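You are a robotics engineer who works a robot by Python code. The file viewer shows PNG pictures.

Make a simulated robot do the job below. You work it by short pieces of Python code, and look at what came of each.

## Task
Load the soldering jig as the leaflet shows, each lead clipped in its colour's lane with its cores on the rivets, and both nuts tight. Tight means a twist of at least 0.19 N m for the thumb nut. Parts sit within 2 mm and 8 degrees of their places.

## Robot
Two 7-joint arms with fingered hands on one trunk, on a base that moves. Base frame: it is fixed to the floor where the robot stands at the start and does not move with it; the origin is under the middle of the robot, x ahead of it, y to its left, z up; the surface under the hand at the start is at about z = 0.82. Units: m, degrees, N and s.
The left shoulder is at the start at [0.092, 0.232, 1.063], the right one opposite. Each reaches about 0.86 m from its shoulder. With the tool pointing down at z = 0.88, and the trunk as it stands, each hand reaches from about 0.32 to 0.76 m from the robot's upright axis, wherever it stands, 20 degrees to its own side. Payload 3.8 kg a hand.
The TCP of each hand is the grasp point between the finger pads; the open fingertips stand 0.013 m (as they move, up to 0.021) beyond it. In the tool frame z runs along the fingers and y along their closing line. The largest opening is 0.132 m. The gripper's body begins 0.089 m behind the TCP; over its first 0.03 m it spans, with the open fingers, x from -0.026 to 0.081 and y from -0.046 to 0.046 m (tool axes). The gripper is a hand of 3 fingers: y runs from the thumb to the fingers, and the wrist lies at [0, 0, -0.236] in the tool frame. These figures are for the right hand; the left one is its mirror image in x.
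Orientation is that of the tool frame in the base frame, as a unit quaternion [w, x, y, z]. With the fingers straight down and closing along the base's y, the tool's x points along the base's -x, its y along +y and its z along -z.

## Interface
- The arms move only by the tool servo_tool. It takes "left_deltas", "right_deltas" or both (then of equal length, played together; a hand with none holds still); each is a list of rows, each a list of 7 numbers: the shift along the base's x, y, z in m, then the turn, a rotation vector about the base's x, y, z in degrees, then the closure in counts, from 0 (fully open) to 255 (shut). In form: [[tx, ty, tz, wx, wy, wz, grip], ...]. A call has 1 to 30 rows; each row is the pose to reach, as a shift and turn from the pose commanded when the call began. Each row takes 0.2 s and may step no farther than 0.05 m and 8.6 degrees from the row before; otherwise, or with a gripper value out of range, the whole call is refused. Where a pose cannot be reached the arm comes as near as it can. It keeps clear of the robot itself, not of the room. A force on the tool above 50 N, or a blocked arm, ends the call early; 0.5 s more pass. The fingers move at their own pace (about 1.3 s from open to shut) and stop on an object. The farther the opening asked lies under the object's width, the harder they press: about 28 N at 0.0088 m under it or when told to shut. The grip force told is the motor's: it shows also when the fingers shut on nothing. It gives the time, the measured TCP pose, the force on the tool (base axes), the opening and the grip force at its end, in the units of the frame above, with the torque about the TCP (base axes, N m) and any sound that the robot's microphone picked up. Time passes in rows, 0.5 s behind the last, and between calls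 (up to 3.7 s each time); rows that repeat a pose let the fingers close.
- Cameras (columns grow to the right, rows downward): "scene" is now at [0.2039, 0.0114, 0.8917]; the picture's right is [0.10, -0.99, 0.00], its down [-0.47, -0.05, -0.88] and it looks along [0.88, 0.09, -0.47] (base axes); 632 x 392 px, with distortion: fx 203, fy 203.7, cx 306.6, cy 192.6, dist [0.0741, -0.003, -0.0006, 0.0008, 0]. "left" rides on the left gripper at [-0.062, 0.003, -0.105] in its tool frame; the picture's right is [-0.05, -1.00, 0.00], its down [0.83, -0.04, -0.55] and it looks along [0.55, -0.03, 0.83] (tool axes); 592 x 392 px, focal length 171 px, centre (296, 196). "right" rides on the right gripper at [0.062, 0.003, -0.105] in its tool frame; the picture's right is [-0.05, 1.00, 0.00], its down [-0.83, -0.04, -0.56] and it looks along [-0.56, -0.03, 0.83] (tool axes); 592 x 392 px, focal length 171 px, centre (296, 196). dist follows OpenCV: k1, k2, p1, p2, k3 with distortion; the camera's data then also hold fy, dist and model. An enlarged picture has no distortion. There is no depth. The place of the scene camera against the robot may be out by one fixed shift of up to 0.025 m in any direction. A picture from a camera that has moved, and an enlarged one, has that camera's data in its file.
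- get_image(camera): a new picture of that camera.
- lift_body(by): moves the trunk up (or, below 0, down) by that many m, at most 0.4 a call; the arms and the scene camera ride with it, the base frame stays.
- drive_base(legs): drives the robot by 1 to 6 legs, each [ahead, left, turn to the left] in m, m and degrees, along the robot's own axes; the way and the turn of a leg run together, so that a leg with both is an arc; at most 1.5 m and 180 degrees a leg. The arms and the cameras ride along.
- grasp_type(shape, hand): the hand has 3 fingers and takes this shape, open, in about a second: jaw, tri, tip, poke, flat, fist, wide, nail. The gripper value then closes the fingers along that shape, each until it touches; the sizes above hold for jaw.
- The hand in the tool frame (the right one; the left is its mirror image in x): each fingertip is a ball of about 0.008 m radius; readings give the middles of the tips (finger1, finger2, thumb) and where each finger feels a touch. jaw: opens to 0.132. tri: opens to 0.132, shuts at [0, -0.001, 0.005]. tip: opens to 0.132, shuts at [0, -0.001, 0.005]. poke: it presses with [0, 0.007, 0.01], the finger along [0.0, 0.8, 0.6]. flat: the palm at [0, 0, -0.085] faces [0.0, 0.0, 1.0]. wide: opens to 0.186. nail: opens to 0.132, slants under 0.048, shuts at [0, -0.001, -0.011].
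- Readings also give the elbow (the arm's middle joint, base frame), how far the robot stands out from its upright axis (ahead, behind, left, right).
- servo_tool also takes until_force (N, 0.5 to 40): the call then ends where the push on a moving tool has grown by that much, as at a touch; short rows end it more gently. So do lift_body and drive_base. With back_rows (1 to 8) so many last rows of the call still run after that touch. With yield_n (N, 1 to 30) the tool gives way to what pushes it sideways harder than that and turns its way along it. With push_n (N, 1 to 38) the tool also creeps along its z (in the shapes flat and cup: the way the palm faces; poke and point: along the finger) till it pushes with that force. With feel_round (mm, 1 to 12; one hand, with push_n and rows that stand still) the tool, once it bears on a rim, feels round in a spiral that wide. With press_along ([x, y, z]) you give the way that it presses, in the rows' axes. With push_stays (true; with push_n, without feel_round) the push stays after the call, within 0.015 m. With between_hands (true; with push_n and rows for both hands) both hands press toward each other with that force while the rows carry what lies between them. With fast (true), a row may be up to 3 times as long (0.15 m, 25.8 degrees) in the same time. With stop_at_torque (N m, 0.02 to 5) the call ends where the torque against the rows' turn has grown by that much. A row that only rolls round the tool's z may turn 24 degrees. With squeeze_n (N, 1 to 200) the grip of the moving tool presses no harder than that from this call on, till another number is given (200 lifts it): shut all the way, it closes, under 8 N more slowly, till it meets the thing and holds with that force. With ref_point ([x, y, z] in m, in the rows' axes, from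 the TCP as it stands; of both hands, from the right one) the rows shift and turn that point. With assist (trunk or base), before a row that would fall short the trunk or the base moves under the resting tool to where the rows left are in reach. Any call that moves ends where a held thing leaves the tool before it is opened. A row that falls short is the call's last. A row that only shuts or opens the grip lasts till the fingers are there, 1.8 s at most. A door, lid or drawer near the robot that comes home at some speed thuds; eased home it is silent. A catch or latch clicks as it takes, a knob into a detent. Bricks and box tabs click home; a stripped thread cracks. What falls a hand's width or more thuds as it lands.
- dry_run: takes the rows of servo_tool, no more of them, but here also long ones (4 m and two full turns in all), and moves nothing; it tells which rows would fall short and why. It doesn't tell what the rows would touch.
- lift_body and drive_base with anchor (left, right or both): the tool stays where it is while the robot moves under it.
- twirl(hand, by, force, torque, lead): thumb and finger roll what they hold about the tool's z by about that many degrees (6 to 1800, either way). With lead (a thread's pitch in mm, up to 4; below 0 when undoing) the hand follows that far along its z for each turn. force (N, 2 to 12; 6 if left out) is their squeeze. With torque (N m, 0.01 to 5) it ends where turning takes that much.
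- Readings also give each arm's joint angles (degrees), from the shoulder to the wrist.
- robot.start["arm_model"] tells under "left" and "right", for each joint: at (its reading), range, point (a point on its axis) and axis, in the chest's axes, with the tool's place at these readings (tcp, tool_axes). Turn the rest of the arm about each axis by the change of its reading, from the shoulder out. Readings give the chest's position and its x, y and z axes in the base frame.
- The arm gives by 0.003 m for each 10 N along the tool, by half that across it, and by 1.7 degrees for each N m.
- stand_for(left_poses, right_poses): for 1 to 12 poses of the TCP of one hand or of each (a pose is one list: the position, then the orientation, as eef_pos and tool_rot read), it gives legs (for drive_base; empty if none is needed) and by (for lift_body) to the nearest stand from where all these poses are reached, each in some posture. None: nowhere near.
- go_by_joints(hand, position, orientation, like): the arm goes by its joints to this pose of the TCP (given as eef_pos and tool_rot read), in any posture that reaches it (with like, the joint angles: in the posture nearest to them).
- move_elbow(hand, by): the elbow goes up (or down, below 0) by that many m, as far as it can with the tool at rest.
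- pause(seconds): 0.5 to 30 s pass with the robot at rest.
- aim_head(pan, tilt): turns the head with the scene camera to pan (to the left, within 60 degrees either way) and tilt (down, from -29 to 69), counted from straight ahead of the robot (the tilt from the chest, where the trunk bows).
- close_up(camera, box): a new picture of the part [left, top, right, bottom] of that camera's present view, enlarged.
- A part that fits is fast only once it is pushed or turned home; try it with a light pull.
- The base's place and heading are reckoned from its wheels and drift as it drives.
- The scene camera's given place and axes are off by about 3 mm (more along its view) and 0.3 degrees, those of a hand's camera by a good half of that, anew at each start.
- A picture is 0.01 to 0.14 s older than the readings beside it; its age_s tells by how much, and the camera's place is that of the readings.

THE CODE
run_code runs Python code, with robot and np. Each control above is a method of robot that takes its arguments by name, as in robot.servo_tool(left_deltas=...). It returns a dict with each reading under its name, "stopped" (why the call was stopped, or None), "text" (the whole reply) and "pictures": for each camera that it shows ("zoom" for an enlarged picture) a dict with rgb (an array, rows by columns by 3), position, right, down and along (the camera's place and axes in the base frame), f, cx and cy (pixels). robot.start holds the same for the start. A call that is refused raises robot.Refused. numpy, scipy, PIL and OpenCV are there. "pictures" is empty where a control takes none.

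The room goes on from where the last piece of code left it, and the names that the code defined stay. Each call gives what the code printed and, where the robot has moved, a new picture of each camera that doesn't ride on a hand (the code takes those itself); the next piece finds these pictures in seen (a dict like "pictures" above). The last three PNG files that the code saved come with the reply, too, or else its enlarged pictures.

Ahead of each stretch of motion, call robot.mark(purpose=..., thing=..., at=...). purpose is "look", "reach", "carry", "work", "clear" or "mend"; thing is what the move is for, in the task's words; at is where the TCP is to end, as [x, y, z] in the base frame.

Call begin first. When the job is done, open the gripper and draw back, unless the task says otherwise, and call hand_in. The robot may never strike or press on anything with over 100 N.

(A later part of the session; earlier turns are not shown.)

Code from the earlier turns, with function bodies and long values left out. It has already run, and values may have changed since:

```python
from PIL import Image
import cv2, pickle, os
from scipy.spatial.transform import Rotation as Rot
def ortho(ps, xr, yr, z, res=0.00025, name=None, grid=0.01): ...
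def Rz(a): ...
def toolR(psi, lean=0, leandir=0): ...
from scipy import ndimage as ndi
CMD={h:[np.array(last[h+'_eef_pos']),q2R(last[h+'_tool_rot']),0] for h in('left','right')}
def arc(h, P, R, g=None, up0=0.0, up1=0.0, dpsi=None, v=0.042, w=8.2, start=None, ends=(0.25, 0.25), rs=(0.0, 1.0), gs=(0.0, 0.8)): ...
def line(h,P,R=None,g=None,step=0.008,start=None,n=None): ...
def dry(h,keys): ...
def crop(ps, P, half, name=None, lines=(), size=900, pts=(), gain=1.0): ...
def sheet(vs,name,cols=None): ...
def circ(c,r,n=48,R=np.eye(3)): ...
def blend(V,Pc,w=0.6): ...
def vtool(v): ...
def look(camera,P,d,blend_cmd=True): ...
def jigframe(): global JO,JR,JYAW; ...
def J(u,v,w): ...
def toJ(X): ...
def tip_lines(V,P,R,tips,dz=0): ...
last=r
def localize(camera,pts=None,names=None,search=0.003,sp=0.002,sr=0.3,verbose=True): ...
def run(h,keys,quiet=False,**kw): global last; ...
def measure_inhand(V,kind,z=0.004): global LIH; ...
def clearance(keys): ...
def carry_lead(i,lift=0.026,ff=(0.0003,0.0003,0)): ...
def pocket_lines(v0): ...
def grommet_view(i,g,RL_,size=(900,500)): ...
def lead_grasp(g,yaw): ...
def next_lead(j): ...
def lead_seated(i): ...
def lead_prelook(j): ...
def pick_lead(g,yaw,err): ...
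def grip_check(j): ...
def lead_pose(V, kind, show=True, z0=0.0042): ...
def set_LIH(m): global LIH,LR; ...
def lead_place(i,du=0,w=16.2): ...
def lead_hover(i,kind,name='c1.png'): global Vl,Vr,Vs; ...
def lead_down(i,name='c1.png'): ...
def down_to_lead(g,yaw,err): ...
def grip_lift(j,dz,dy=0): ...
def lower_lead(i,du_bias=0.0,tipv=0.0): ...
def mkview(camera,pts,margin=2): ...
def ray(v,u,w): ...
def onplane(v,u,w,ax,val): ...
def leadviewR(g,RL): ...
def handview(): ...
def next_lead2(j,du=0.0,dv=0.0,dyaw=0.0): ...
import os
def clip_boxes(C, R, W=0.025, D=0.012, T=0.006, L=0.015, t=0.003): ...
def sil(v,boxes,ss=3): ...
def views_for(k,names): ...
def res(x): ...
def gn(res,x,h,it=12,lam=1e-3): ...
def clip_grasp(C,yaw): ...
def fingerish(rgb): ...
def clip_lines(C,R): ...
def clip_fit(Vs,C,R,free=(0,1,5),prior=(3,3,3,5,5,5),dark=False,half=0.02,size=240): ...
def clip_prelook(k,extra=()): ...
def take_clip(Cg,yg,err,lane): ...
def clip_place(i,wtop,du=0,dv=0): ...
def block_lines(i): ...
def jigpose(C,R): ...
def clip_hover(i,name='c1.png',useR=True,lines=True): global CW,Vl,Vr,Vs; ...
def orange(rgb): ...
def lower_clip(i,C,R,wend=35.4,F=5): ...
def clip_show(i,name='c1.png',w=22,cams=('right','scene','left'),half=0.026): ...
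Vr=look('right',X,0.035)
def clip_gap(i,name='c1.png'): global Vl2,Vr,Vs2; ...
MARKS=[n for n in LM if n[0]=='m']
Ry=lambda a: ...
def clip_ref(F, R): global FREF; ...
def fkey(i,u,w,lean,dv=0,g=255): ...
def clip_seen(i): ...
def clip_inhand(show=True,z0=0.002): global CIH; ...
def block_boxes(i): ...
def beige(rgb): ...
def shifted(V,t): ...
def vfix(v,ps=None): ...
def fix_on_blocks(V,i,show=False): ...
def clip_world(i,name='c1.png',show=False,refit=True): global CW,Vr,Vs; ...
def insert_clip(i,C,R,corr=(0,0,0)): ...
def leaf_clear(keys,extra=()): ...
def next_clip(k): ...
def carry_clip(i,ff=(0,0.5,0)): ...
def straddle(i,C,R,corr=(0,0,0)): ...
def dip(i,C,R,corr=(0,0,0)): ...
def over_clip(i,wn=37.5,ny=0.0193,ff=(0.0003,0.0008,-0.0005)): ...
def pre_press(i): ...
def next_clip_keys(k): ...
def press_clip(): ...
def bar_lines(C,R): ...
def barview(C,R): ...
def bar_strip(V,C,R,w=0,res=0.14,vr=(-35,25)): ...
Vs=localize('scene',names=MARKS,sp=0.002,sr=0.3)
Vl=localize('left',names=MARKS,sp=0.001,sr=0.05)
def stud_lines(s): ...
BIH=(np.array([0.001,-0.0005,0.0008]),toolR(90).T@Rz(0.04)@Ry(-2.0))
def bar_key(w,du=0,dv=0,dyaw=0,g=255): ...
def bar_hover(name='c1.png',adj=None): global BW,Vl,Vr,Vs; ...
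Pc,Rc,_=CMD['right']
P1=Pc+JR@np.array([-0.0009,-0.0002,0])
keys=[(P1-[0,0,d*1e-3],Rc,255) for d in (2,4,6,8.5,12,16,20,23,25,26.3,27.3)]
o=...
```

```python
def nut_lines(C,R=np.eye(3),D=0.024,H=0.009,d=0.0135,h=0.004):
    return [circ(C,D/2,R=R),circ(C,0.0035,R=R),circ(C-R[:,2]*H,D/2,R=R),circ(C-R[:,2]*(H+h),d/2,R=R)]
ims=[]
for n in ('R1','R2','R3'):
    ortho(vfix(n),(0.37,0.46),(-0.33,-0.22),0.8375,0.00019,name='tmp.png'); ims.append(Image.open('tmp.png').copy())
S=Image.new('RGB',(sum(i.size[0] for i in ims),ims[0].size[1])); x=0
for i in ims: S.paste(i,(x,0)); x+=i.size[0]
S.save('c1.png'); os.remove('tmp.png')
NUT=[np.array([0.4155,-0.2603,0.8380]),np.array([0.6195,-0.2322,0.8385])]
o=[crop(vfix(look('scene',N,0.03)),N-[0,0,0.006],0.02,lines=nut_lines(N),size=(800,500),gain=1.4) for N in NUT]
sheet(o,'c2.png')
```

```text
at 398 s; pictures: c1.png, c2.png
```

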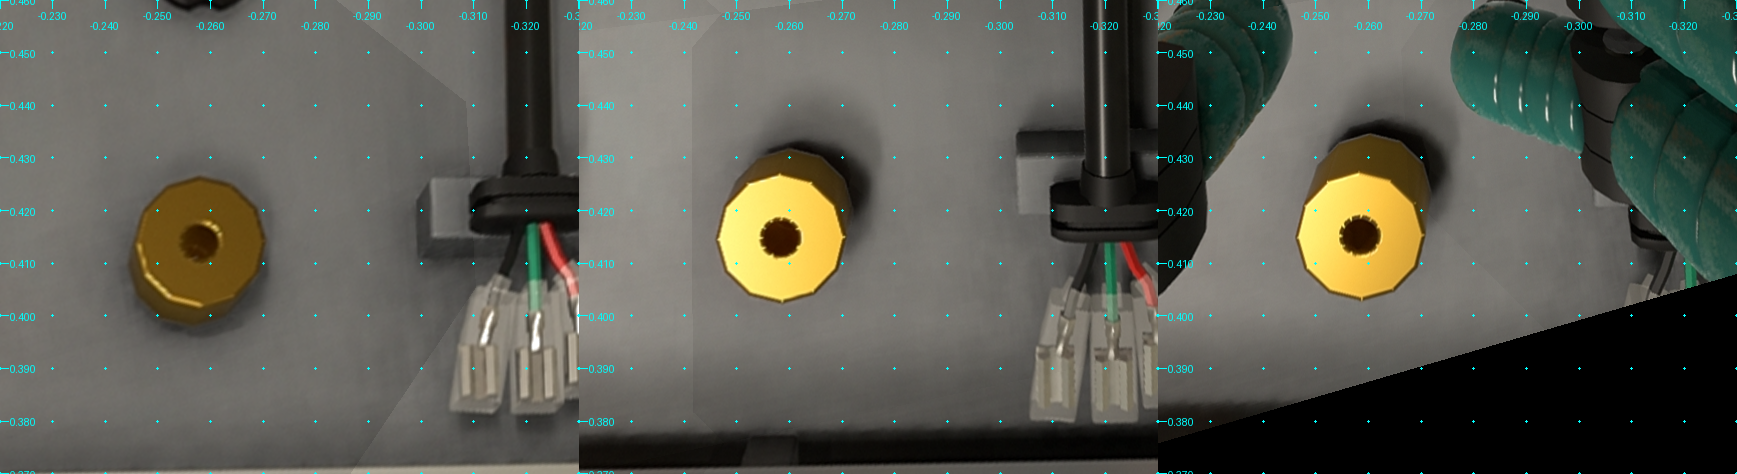

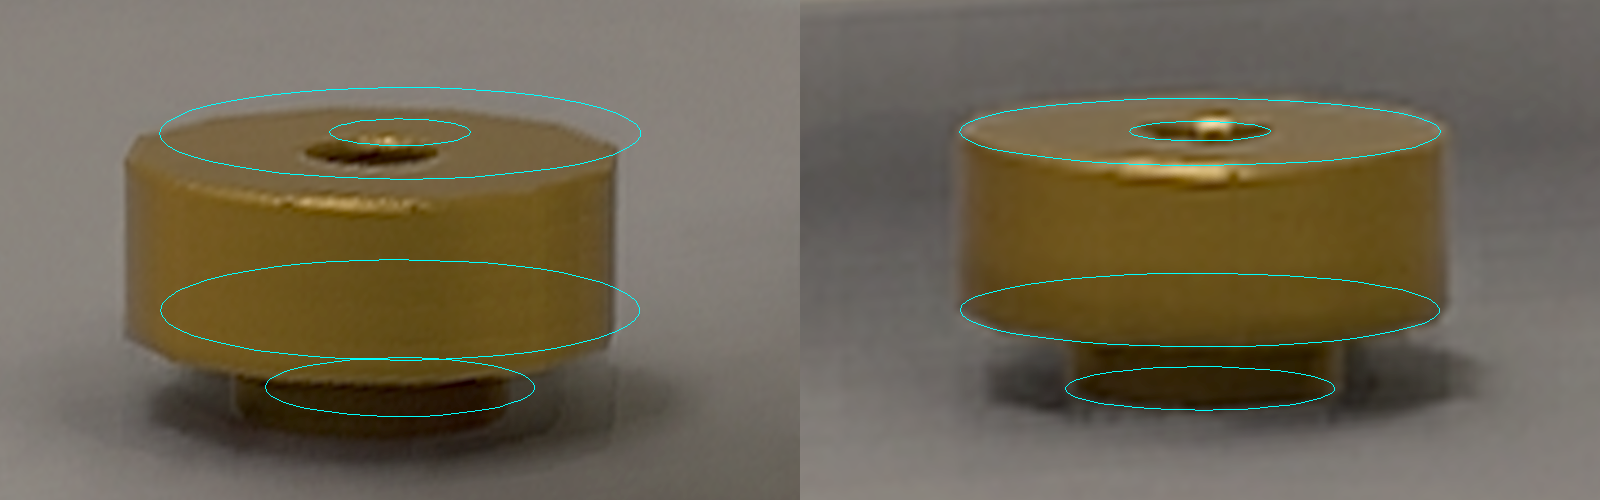

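```python
NUT[0]=np.array([0.4150,-0.2582,0.8374]); NUT[1]=np.array([0.6195,-0.2322,0.8380])
def nut_grasp(N,psi):
    R=toolR(psi,2.7,psi-90); return N-[0,0,0.0027]-R@[0,0.0014,0.0044],R
Pc,Rc,_=CMD['right']; P1=Pc+[0,0,0.0008]
keys=[(P1,Rc,255),(P1,Rc,207)]; keys+=line('right',P1+[0,0,0.022],start=keys[-1],n=2)
robot.mark(purpose="clear", thing="bar", at=keys[-1][0].tolist()); run('right',keys,quiet=True)
Pg,Rg=nut_grasp(NUT[0],181); print(Rg.round(3))
robot.mark(purpose="reach", thing="thumb nut", at=Pg.tolist())
keys=arc('right',Pg+[0,0,0.03],Rg,g=207,up0=0.06,up1=0.05,ends=(0.45,0.45),v=0.042,w=8.4); keys+=line('right',Pg+[0,0,0.02],start=keys[-1],n=1)
print([toJ(k[0]).round().tolist() for k in keys]); dry('right',keys); run('right',keys);
```

```text
[[ 1.     0.017  0.001]
 [ 0.017 -0.999 -0.047]
 [-0.     0.047 -0.999]]
[[159.0, -6.0, 66.0], [159.0, -25.0, 76.0], [160.0, -59.0, 83.0], [161.0, -94.0, 86.0], [161.0, -129.0, 88.0], [162.0, -164.0, 87.0], [162.0, -199.0, 85.0], [163.0, -234.0, 82.0], [164.0, -268.0, 76.0], [164.0, -303.0, 70.0], [165.0, -336.0, 59.0], [165.0, -355.0, 50.0], [165.0, -363.0, 37.0], [165.0, -363.0, 27.0]]
every row is in reach
t 402.5 stop: None | pos [ 0.4151 -0.2559  0.8608] err mm [0.1 0.7 1.8] rot err [0.1 0.  0.1] F [-0.2, 0.5, 0.2] M [-0.04, -0.02, 0.01] w 0.025 gf 0.1
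   tips [[0.0126, 0.0199, 0.0048], [-0.0128, 0.0202, 0.0055], [0.0001, -0.0225, 0.0037]] q [87.5, 111.1, -57.8, 116.8, -76.5, 84.2, -39.7]
   > right joints allow a turn about the tool's z of: [210.0, -130.0]
at 403 s; pictures: scene
```

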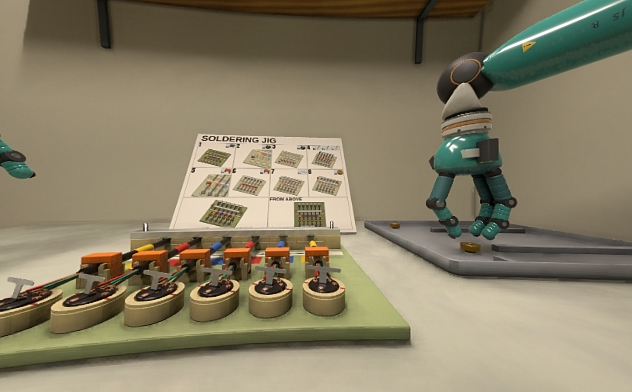

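```python
def brass(rgb):
    a=np.asarray(rgb,float)+3; return np.clip(((a[...,0]-a[...,2])/(a[...,0]+a[...,2])-0.14)/0.14,0,1)*(a[...,0]>a[...,1]*0.97)
def nut_boxes(C,R):
    t=np.radians(np.arange(12)*30); ring=np.stack([np.cos(t),np.sin(t),0*t],1)
    return [C+np.vstack([ring*r-[0,0,z] for r,z in pr])@R.T for pr in ([(0.0117,0),(0.0122,0.0005),(0.0122,0.0085),(0.0117,0.009)],[(0.007,0.009),(0.007,0.013)])]
def nut_fit(Vs,C,R,free=(0,1,5),prior=(3,3,3,5,5,20),half=0.02,size=240):
    vs=[crop(vfix(V),C-R[:,2]*0.006,half,size=size) for V in Vs]; M=[];Wt=[]
    for v in vs:
        o=ndi.binary_fill_holes(brass(v['rgb'])>0.5); o=np.maximum(ndi.binary_erosion(o,iterations=2),brass(v['rgb'])); occ=fingerish(v['rgb'])|(v['rgb'].sum(2)==0)|((v['rgb'].max(2)<55)&(o<0.3))
        occ=ndi.binary_dilation(ndi.binary_opening(occ,iterations=1),iterations=5)
        s=sil(v,nut_boxes(C,R)); near=(cv2.dilate(s,np.ones((31,31)))>0)&(cv2.erode(s,np.ones((31,31)))<1)
        M.append(cv2.GaussianBlur(o.astype(float),(0,0),1.0)); Wt.append(~occ&near)
    def pose(x):
        y=np.zeros(6); y[list(free)]=x; return C+y[:3]*1e-3,Rot.from_rotvec([y[3],y[4],0],degrees=True).as_matrix()@R@Rz(y[5])
    def res(x):
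        b=nut_boxes(*pose(x))
        return np.concatenate([(cv2.GaussianBlur(sil(v,b),(0,0),1.5)-m)[w] for v,m,w in zip(vs,M,Wt)]+[x/np.array(prior)[list(free)]*2])
    best=None
    for a0 in ((-10,0,10) if 5 in free else (0,)):
        x0=np.zeros(len(free)); 
        if 5 in free: x0[-1]=a0
        x,e=gn(res,x0,np.array([0.12,0.12,0.12,0.5,0.5,1.5])[list(free)],it=20)
        if best is None or e<best[1]: best=(x,e)
    x,e=best; print('fit',dict(zip([['x','y','z','rx','ry','rz'][i] for i in free],np.round(x,2).tolist())),'rms %.3f'%e)
    return pose(x)
def nut_wire(C,R):
    a,b=nut_boxes(C,R); cl=lambda q:np.vstack([q,q[:1]])
    return [cl(a[:12]),cl(a[24:36]),cl(b[12:]),circ(C,0.0035,R=R)]
def nut_look(N,R0_=np.eye(3),free=(0,1,5),both=False):
    V=look('right',N-[0,0,0.005],0.03); P_,R_=vtool(V); err=P_-CMD['right'][0]; print('tool-cmd',np.round(err*1e3,2))
    Vs2=look('scene',N,0.035)
    C,R=nut_fit([V,Vs2] if both else [V],N,R0_,free=free); print(C,'in tool',np.round((C-P_)@R_*1e3,2),np.round(R[:,2]@R_,3)); L=nut_wire(C,R)
    sheet([crop(vfix(V),C-[0,0,0.003],0.032,lines=L,size=(800,650),gain=1.3),crop(vfix(Vs2),C+[0,0,0.0],0.036,lines=L+tip_lines(Vs2,P_,R_,last['right_fingertips']),size=(1000,650),gain=1.3)],'c1.png')
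    return C,R,err,P_,R_
Cn,Rn,err,P_,R_=nut_look(NUT[0])
```

```text
tool-cmd [-0.19  0.27  0.89]
fit {'x': -0.51, 'y': 0.32, 'rz': 1.07} rms 0.053
[ 0.41448535 -0.25788162  0.8374    ] in tool [-0.34  0.51 22.56] [ 0.001  0.046 -0.999]
at 403 s; pictures: c1.png
```

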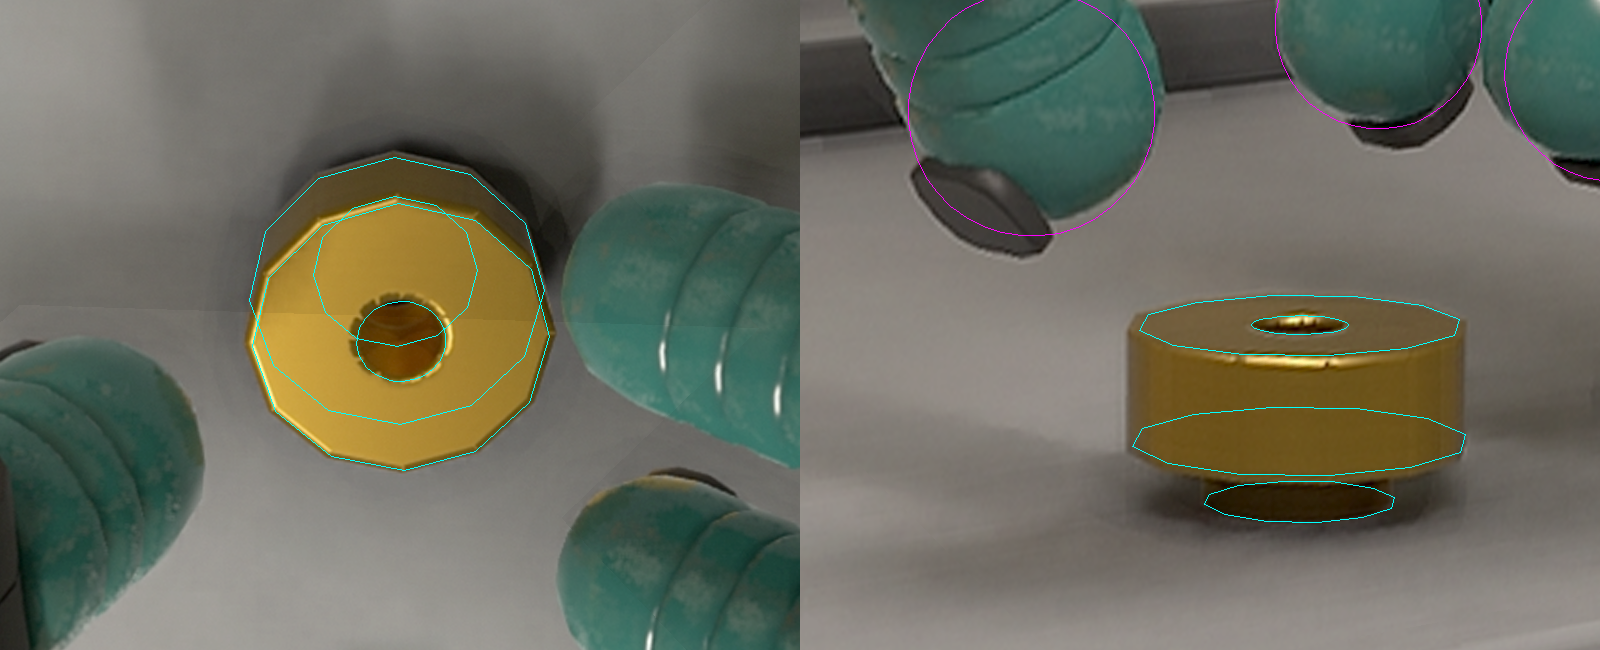

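```python
Pg,Rg=nut_grasp(Cn+[0.0002,0,0],181); Pg=Pg-[err[0],err[1],0.0007]
keys=line('right',Pg+[0,0,0.01],Rg,n=2); keys+=line('right',Pg+[0,0,0.001],Rg,start=keys[-1],n=2)+[(Pg,Rg,207)]
r=run('right',keys,until_force=2.5)
```

```text
t 403.8 stop: None | pos [ 0.416 -0.255  0.839] err mm [1.2 1.6 0.7] rot err [ 0.1 -0.1  0. ] F [0.6, 0.5, 1.7] M [0.07, 0.02, 0.0] w 0.0251 gf 0.1
   tips [[0.0126, 0.0199, 0.0048], [-0.0128, 0.0202, 0.0055], [0.0003, -0.0211, 0.0052]] q [85.3, 110.3, -59.1, 117.2, -78.5, 80.9, -39.2]
   > right_touch: [-, -, [-0.0006, -0.0232, 0.0135]]
   > right joints allow a turn about the tool's z of: [210.0, -130.0]
at 404 s; pictures: scene
```

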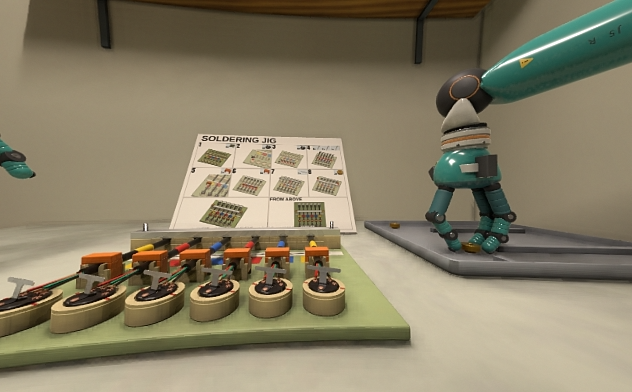

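```python
Cn2,Rn,err,P_,R_=nut_look(Cn,Rn,free=(0,1))
```

```text
tool-cmd [0.22 0.19 0.6 ]
fit {'x': -0.88, 'y': -0.22} rms 0.163
[ 0.41360367 -0.25810213  0.8374    ] in tool [-1.49  1.65  1.6 ] [ 0.002  0.044 -0.999]
at 404 s; pictures: c1.png
```

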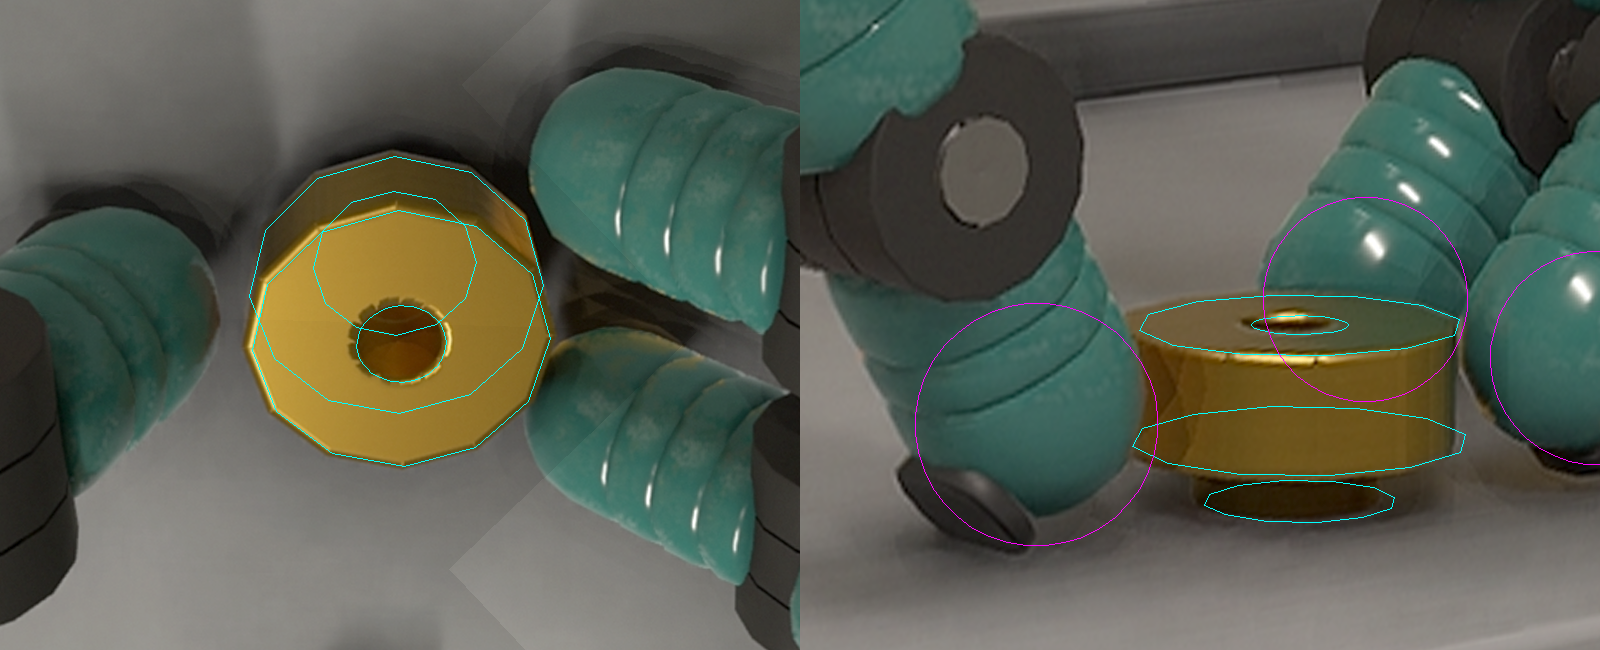

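```python
Pc,Rc,_=CMD['right']; P1=Pc+[-0.0011,0,0.0007]
run('right',[(P1,Rc,207),(P1,Rc,255),(P1,Rc,255)],squeeze_n=10)
robot.mark(purpose="carry", thing="thumb nut to the left stud", at=J(160.3,139.8,54).tolist())
run('right',line('right',P1+[0,0,0.014],n=3));
```

```text
t 405.1 stop: None | pos [ 0.4155 -0.2558  0.8393] err mm [1.8 0.8 0.3] rot err [0.1 0.  0. ] F [0.7, 1.1, 0.0] M [0.03, 0.0, 0.0] w 0.0161 gf 6.7
   tips [[0.0117, 0.0144, 0.0051], [-0.0107, 0.0154, 0.0055], [-0.0002, -0.0165, 0.0043]] q [85.2, 110.6, -59.1, 117.4, -78.4, 80.8, -39.3]
   > left_mean force: [-0.01, -0.02, 0.39]
   > right_mean force: [0.2, 0.01, 1.79]
   > right_touch: [[0.0073, 0.0092, 0.0051], [-0.0091, 0.0095, 0.005], [-0.0013, -0.0117, 0.0062]]
   > right joints allow a turn about the tool's z of: [210.0, -130.0]
t 406.2 stop: None | pos [ 0.4145 -0.2567  0.8539] err mm [ 0.8 -0.1  0.9] rot err [0.1 0.  0. ] F [0.7, -0.4, -0.1] M [-0.01, 0.0, -0.03] w 0.0155 gf 7.1
   tips [[0.0117, 0.0144, 0.0051], [-0.0107, 0.0154, 0.0055], [-0.0002, -0.0165, 0.0043]] q [86.1, 111.2, -57.8, 117.2, -77.1, 82.9, -39.6]
   > right_touch: [[0.007, 0.0096, 0.0054], [-0.0077, 0.0103, 0.006], [-0.0006, -0.0119, 0.0038]]
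   > right joints allow a turn about the tool's z of: [210.0, -130.0]
at 406 s; pictures: scene
```

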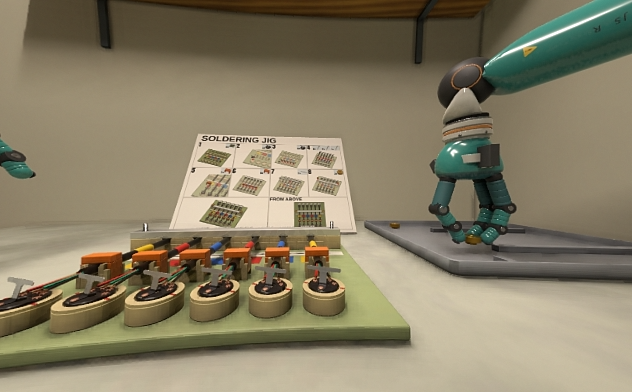

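```python
Cn2,Rn2,err,P_,R_=nut_look(Cn+[0,0,0.0138],Rn,free=(0,1,2,3,4),both=True)
```

```text
tool-cmd [ 0.59 -0.61 -0.08]
fit {'x': -1.04, 'y': -0.33, 'z': 0.0, 'rx': -0.24, 'ry': -1.65} rms 0.116
[ 0.41344064 -0.25820727  0.85120254] in tool [-0.91  0.95  1.79] [-0.028  0.041 -0.999]
at 406 s; pictures: c1.png
```

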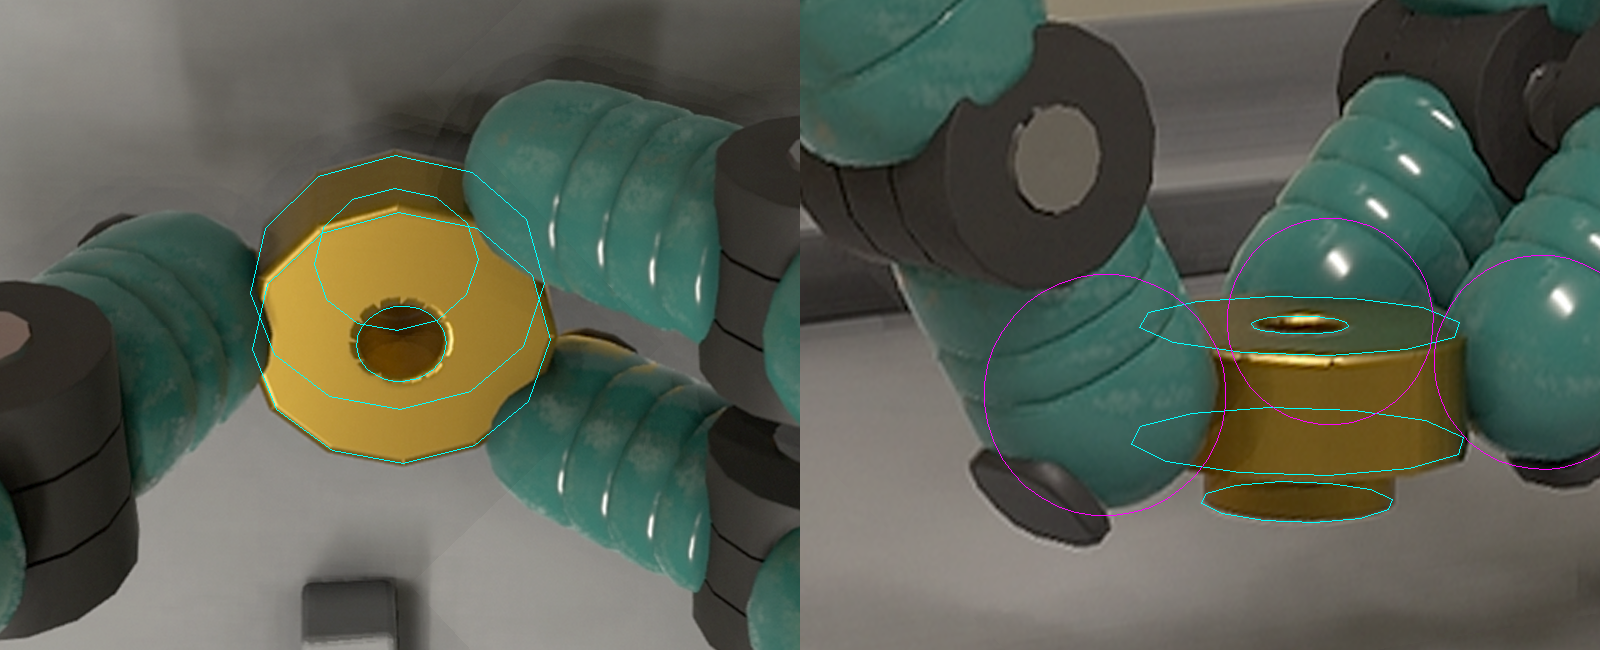

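```python
NIH=(np.array([-0.0006,0.00095,0.0018]),np.array([-0.008,0.042,-1.0])/np.linalg.norm([-0.008,0.042,-1.0]))
STUD=[np.array([160.35,139.8]),np.array([160.2,-139.9])]
def nut_key(s,wtop,psi,du=0,dv=0,g=255,up=1.0):
    R=toolR(psi); a=R@NIH[1]; rv=np.cross(a,[0,0,1.]); R=Rot.from_rotvec(rv*up).as_matrix()@R
    return (J(STUD[s][0]+du,STUD[s][1]+dv,wtop)-R@NIH[0],R,g)
Pp,Rp,_=nut_key(0,58.5,330,0,0.6)
keys=arc('right',Pp+[0,0,0.008],Rp,up0=0.07,up1=0.035,v=0.038,w=8.4,dpsi=149,ends=(0.35,0.35),rs=(0.0,0.97)); keys+=line('right',Pp,start=keys[-1],n=2)
print(len(keys),[toJ(k[0]).round().tolist() for k in keys],leaf_clear(keys)); dry('right',keys)
```

```text
23 [[164.0, -360.0, 30.0], [164.0, -348.0, 41.0], [164.0, -323.0, 52.0], [164.0, -296.0, 60.0], [163.0, -270.0, 66.0], [163.0, -242.0, 70.0], [163.0, -215.0, 74.0], [162.0, -188.0, 78.0], [162.0, -161.0, 80.0], [162.0, -133.0, 82.0], [162.0, -106.0, 84.0], [161.0, -78.0, 86.0], [161.0, -51.0, 86.0], [161.0, -23.0, 87.0], [161.0, 4.0, 87.0], [160.0, 32.0, 87.0], [160.0, 59.0, 86.0], [160.0, 86.0, 84.0], [160.0, 114.0, 80.0], [159.0, 130.0, 76.0], [159.0, 140.0, 68.0], [159.0, 140.0, 64.0], [159.0, 140.0, 60.0]] 0.10922081163932532
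every row is in reach
at 406 s; pictures: scene
```

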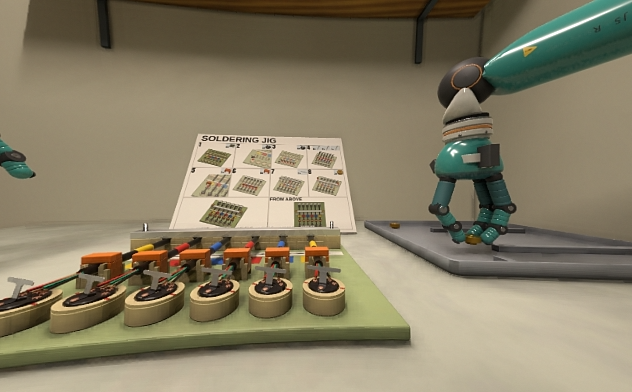

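```python
run('right',keys);
```

```text
t 411.0 stop: None | pos [0.397  0.246  0.8923] err mm [ 1.5  0.3 -0.2] rot err [ 0.1  0.  -0.3] F [0.9, 0.5, -0.6] M [0.05, -0.04, 0.01] w 0.0163 gf 7.2
   tips [[0.0117, 0.0144, 0.0051], [-0.0107, 0.0154, 0.0055], [-0.0002, -0.0165, 0.0043]] q [123.3, 27.6, -67.7, 66.4, -90.2, 97.2, -153.7]
   > right_touch: [[0.0066, 0.0111, 0.0055], [-0.0097, 0.0109, 0.0049], [-0.0009, -0.01, 0.004]]
   > right joints allow a turn about the tool's z of: [320.0, -10.0]
at 411 s; pictures: scene
```

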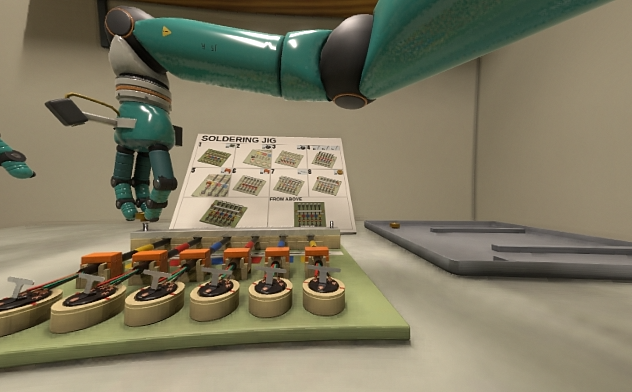

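```python
def nut_stud(s,w=46,name='c1.png',half=0.02,lines=True):
    global Vr,Vs,Vl
    X=J(*STUD[s],w); Vr=look('right',X,0.035); Vs=look('scene',X,0.035); Vl=look('left',X,0.035)
    P_,R_=vtool(Vr); C=P_+R_@NIH[0]; a=R_@NIH[1]; R=Rot.from_rotvec(np.cross([0,0,1.],a)).as_matrix()
    print('tool-cmd',np.round((P_-CMD['right'][0])*1e3,2),'nut top',toJ(C),'collar',toJ(C-a*0.013))
    L=(nut_wire(C,R)+[(circ(J(*STUD[s],ww),0.003),(255,255,0)) for ww in (30.7,41.7)]) if lines else []
    sheet([crop(vfix(V),X,half,lines=L,size=(600,700),gain=1.3) for V in (Vs,Vl,Vr)],name)
nut_stud(0)
```

```text
tool-cmd [ 0.67 -0.2  -0.18] nut top [161.  140.2  58.3] collar [161.  140.2  45.3]
at 411 s; pictures: c1.png
```

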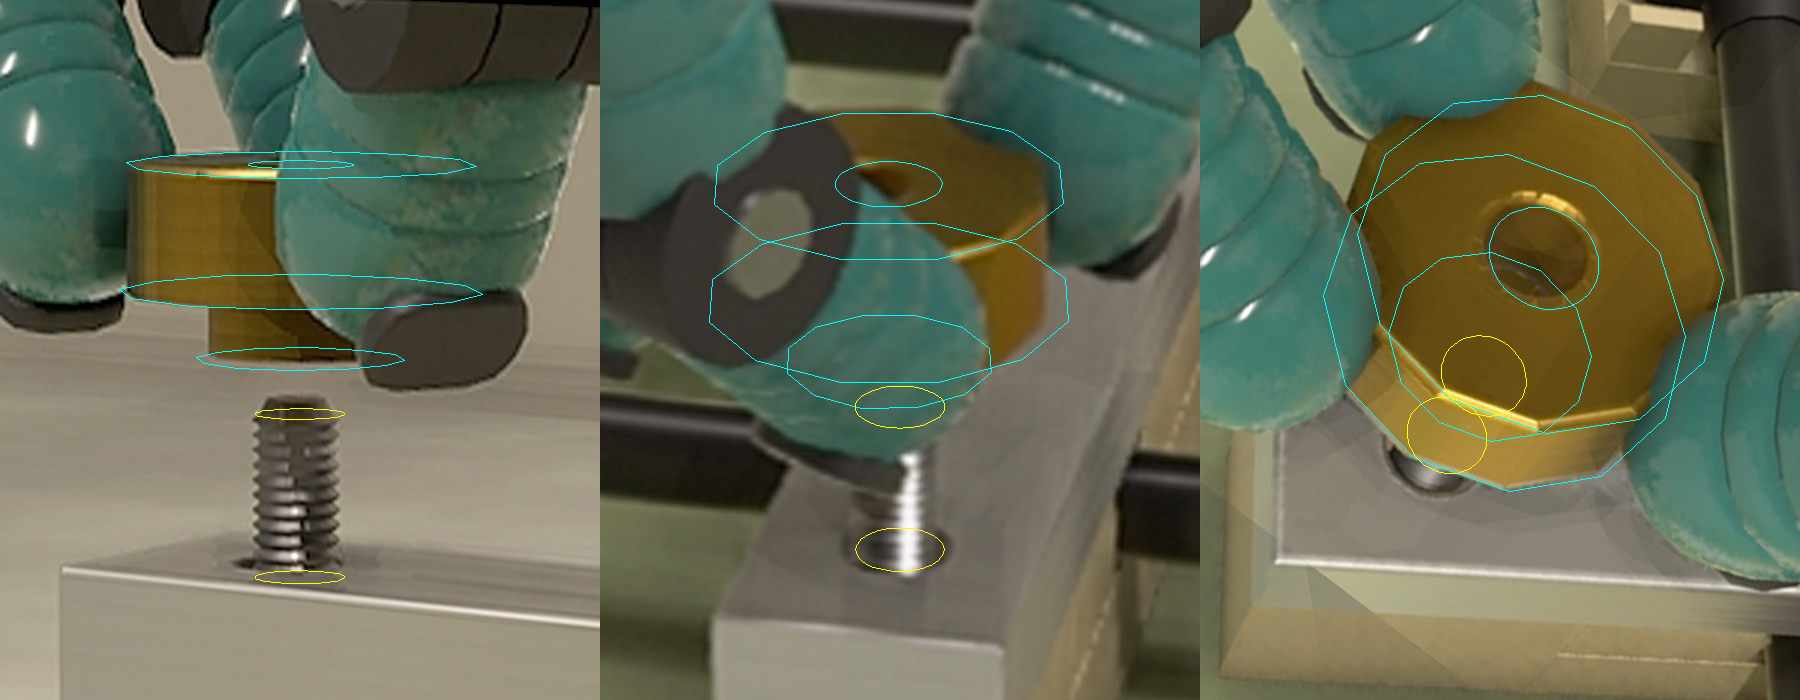

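```python
NIH=(np.array([-0.0010,0.0019,0.0018]),NIH[1])
Pc,Rc,_=CMD['right']
run('right',[(Pc+JR@np.array([-0.0014,0,-0.0004]),Rc,255),(Pc+JR@np.array([-0.0019,0,-0.0015]),Rc,255)]);
```

```text
t 411.6 stop: None | pos [0.3952 0.2442 0.8908] err mm [ 1.6 -1.5 -0.2] rot err [ 0.2 -0.  -0.2] F [-0.1, -1.8, -0.4] M [-0.03, -0.03, 0.01] w 0.0164 gf 7.0
   tips [[0.0117, 0.0144, 0.0051], [-0.0107, 0.0154, 0.0055], [-0.0002, -0.0165, 0.0043]] q [123.1, 27.9, -67.7, 67.3, -90.2, 97.1, -153.1]
   > right_touch: [[0.007, 0.0105, 0.0047], [-0.0083, 0.0113, 0.0053], [-0.0014, -0.0113, 0.0038]]
   > right joints allow a turn about the tool's z of: [320.0, -10.0]
at 412 s; pictures: scene
```

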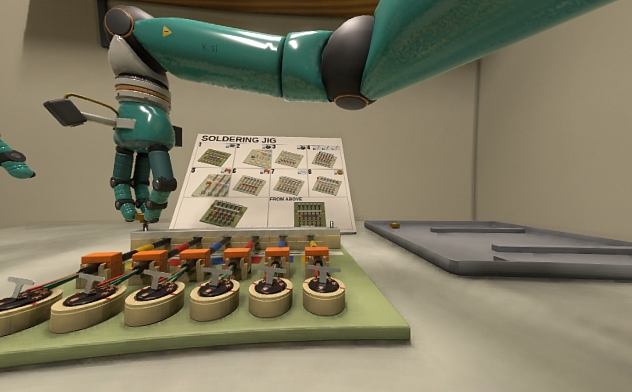

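```python
nut_stud(0)
```

```text
tool-cmd [ 0.03 -0.32  0.15] nut top [159.3 140.7  57.2] collar [159.3 140.7  44.2]
at 412 s; pictures: c1.png
```

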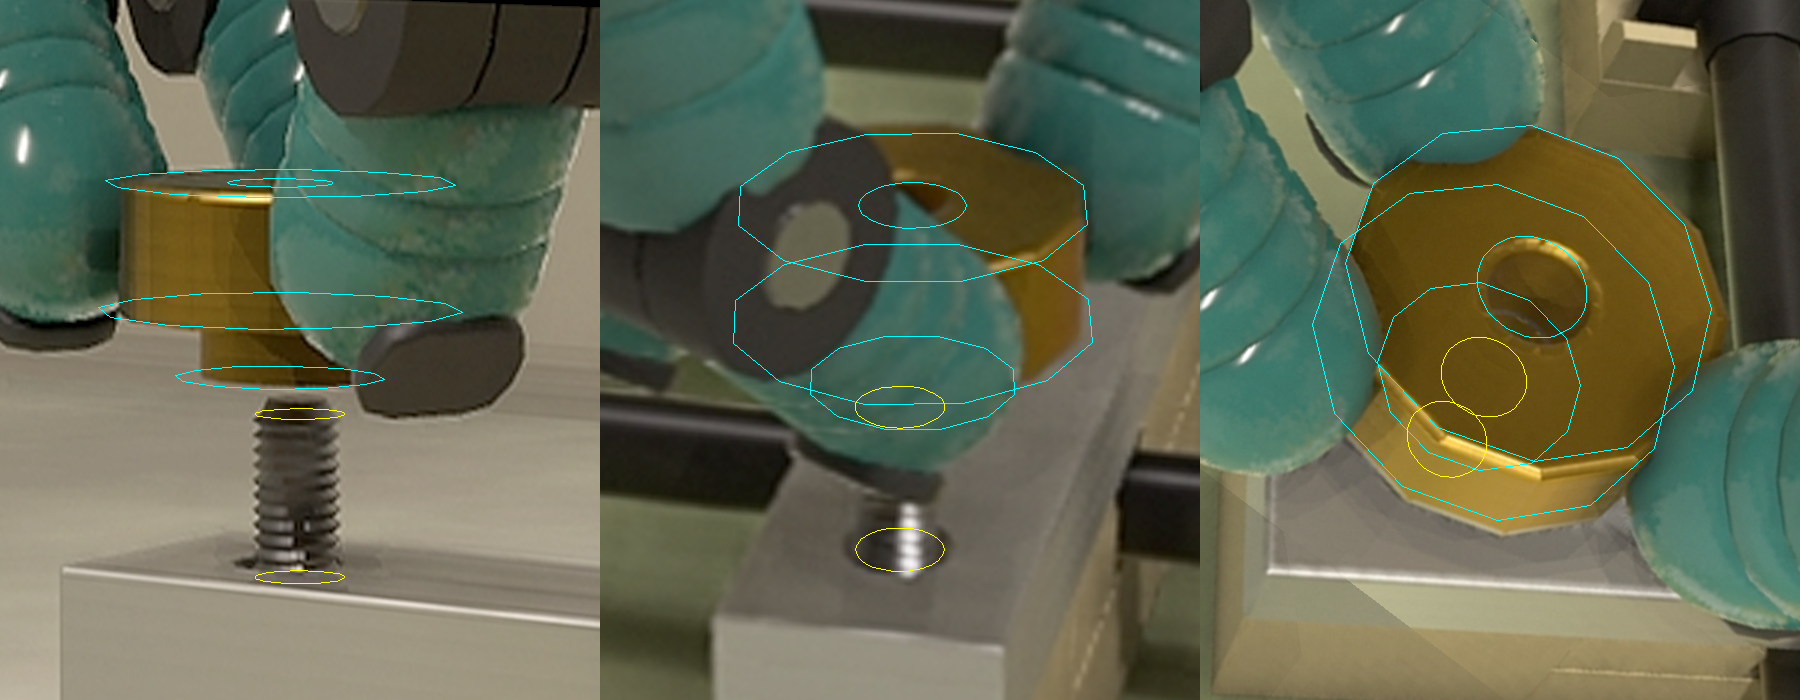

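```python
NIH=(np.array([-0.0006,0.0012,0.0018]),NIH[1])
Pc,Rc,_=CMD['right']; P1=Pc+JR@np.array([0.0005,0.0008,0])
r=run('right',[(P1-[0,0,d*1e-3],Rc,255) for d in (0.3,1.2,2.2,3.2,4.2,5.2)],until_force=3); print(toJ(CMD['right'][0]))
```

```text
t 413.2 stop: None | pos [0.3946 0.246  0.8856] err mm [ 0.5 -0.5 -0.2] rot err [ 0.2 -0.  -0.4] F [0.9, 0.1, -0.2] M [0.03, -0.02, 0.02] w 0.0164 gf 7.4
   tips [[0.0117, 0.0144, 0.0051], [-0.0107, 0.0154, 0.0055], [-0.0002, -0.0165, 0.0043]] q [122.8, 27.6, -67.9, 67.3, -90.5, 96.7, -152.9]
   > right_touch: [[0.0072, 0.0098, 0.0054], [-0.0089, 0.0112, 0.0046], [-0.0013, -0.0115, 0.0046]]
   > right joints allow a turn about the tool's z of: [320.0, -10.0]
[157.9 140.6  53.6]
at 413 s; pictures: scene
```

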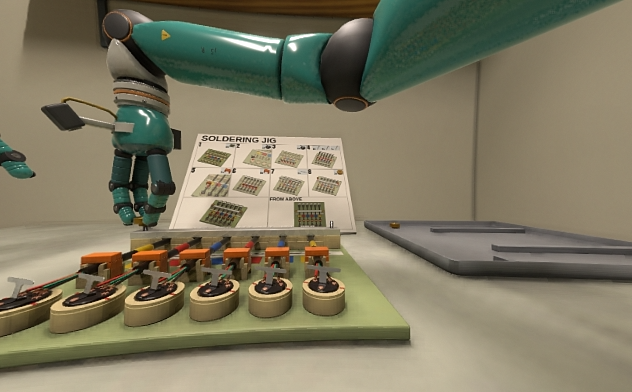

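```python
nut_stud(0,lines=False)
```

```text
tool-cmd [ 0.27 -0.3   0.1 ] nut top [159.3 141.1  51.9] collar [159.4 141.2  38.9]
at 413 s; pictures: c1.png
```

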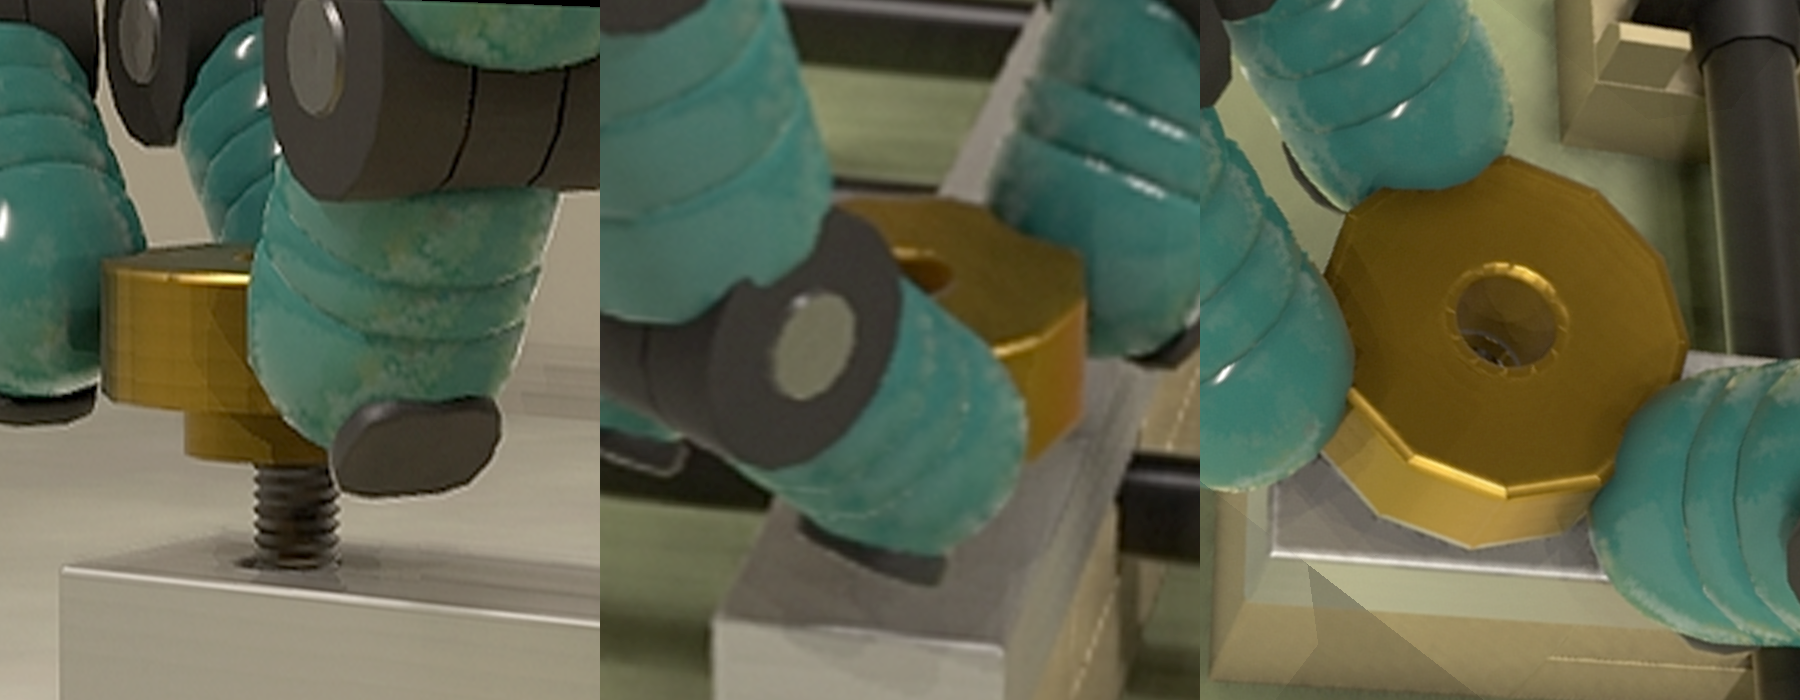

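```python
Pc,Rc,_=CMD['right']; P1=Pc+JR@np.array([0.0003,-0.0004,0])
r=run('right',[(P1-[0,0,d*1e-3],Rc,255) for d in (0.8,1.6,2.4,3.2,4.0)],until_force=3); print(toJ(CMD['right'][0]))
```

```text
t 414.7 stop: None | pos [0.3953 0.2455 0.8825] err mm [ 0.9 -0.6  0.7] rot err [ 0.2 -0.  -0.3] F [0.5, -0.9, 0.2] M [0.02, -0.01, -0.04] w 0.0162 gf 8.9
   tips [[0.0117, 0.0144, 0.0051], [-0.0119, 0.0145, 0.005], [-0.0002, -0.0165, 0.0043]] q [122.4, 27.6, -68.1, 67.3, -90.7, 96.4, -153.0]
   > right_touch: [[0.0069, 0.0096, 0.0046], [-0.0085, 0.0109, 0.0055], [-0.0006, -0.0113, 0.0038]]
   > right joints allow a turn about the tool's z of: [320.0, -10.0]
[158.2 140.2  49.6]
at 415 s; pictures: scene
```

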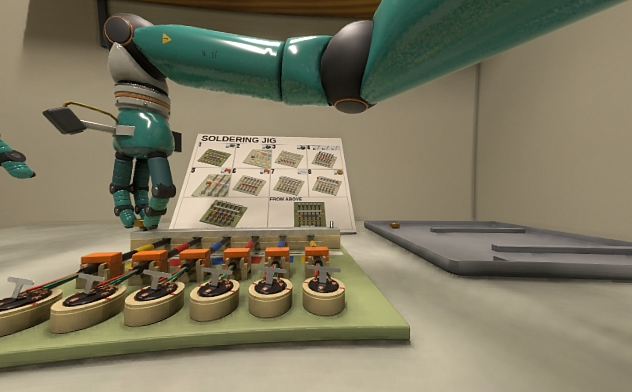

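```python
nut_stud(0,w=42,lines=False)
```

```text
tool-cmd [ 0.65 -0.09 -0.12] nut top [160.  140.9  47.7] collar [160.  140.9  34.7]
at 415 s; pictures: c1.png
```

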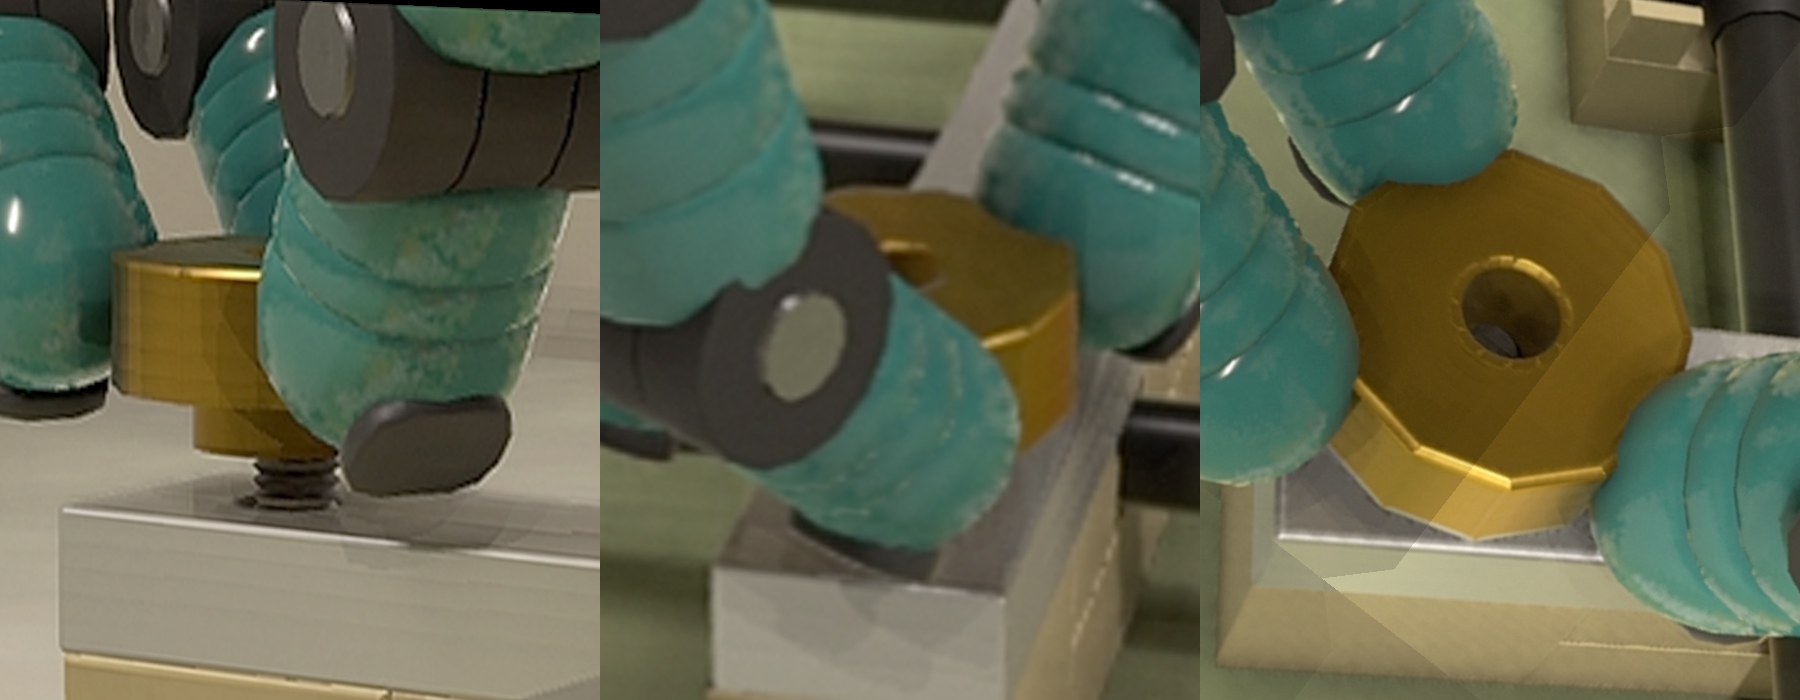

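```python
robot.mark(purpose="work", thing="thumb nut on the left stud", at=J(160.3,139.8,46).tolist())
Pc,Rc,_=CMD['right']
r=run('right',[(Pc-[0,0,d*1e-3],Rc,255) for d in (0.6,1.2,1.7,1.7,1.7)],until_force=3); print(toJ(CMD['right'][0]))
```

```text
t 415.8 stop: None | pos [0.3952 0.2456 0.882 ] err mm [ 0.8 -0.5  1.9] rot err [ 0.2 -0.  -0.3] F [-0.3, -0.1, 2.0] M [0.04, -0.01, 0.01] w 0.0163 gf 9.9
   tips [[0.0117, 0.0144, 0.0051], [-0.0119, 0.0145, 0.005], [-0.0002, -0.0165, 0.0043]] q [122.4, 27.6, -68.1, 67.4, -90.7, 96.3, -153.0]
   > left_mean force: [-0.16, -0.11, 0.07]
   > right_mean force: [0.41, -1.06, 2.64]
   > right_touch: [[0.0079, 0.0104, 0.0049], [-0.0093, 0.0113, 0.0052], [0.0003, -0.0103, 0.0043]]
   > right joints allow a turn about the tool's z of: [320.0, -10.0]
[158.2 140.2  47.9]
at 416 s; pictures: scene
```

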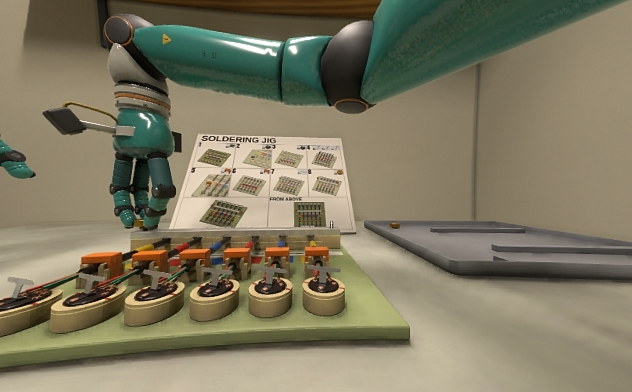

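```python
nut_stud(0,w=42,lines=False)
```

```text
tool-cmd [ 0.64 -0.07  0.4 ] nut top [160.  140.9  46.5] collar [160.  141.   33.5]
at 416 s; pictures: c1.png
```

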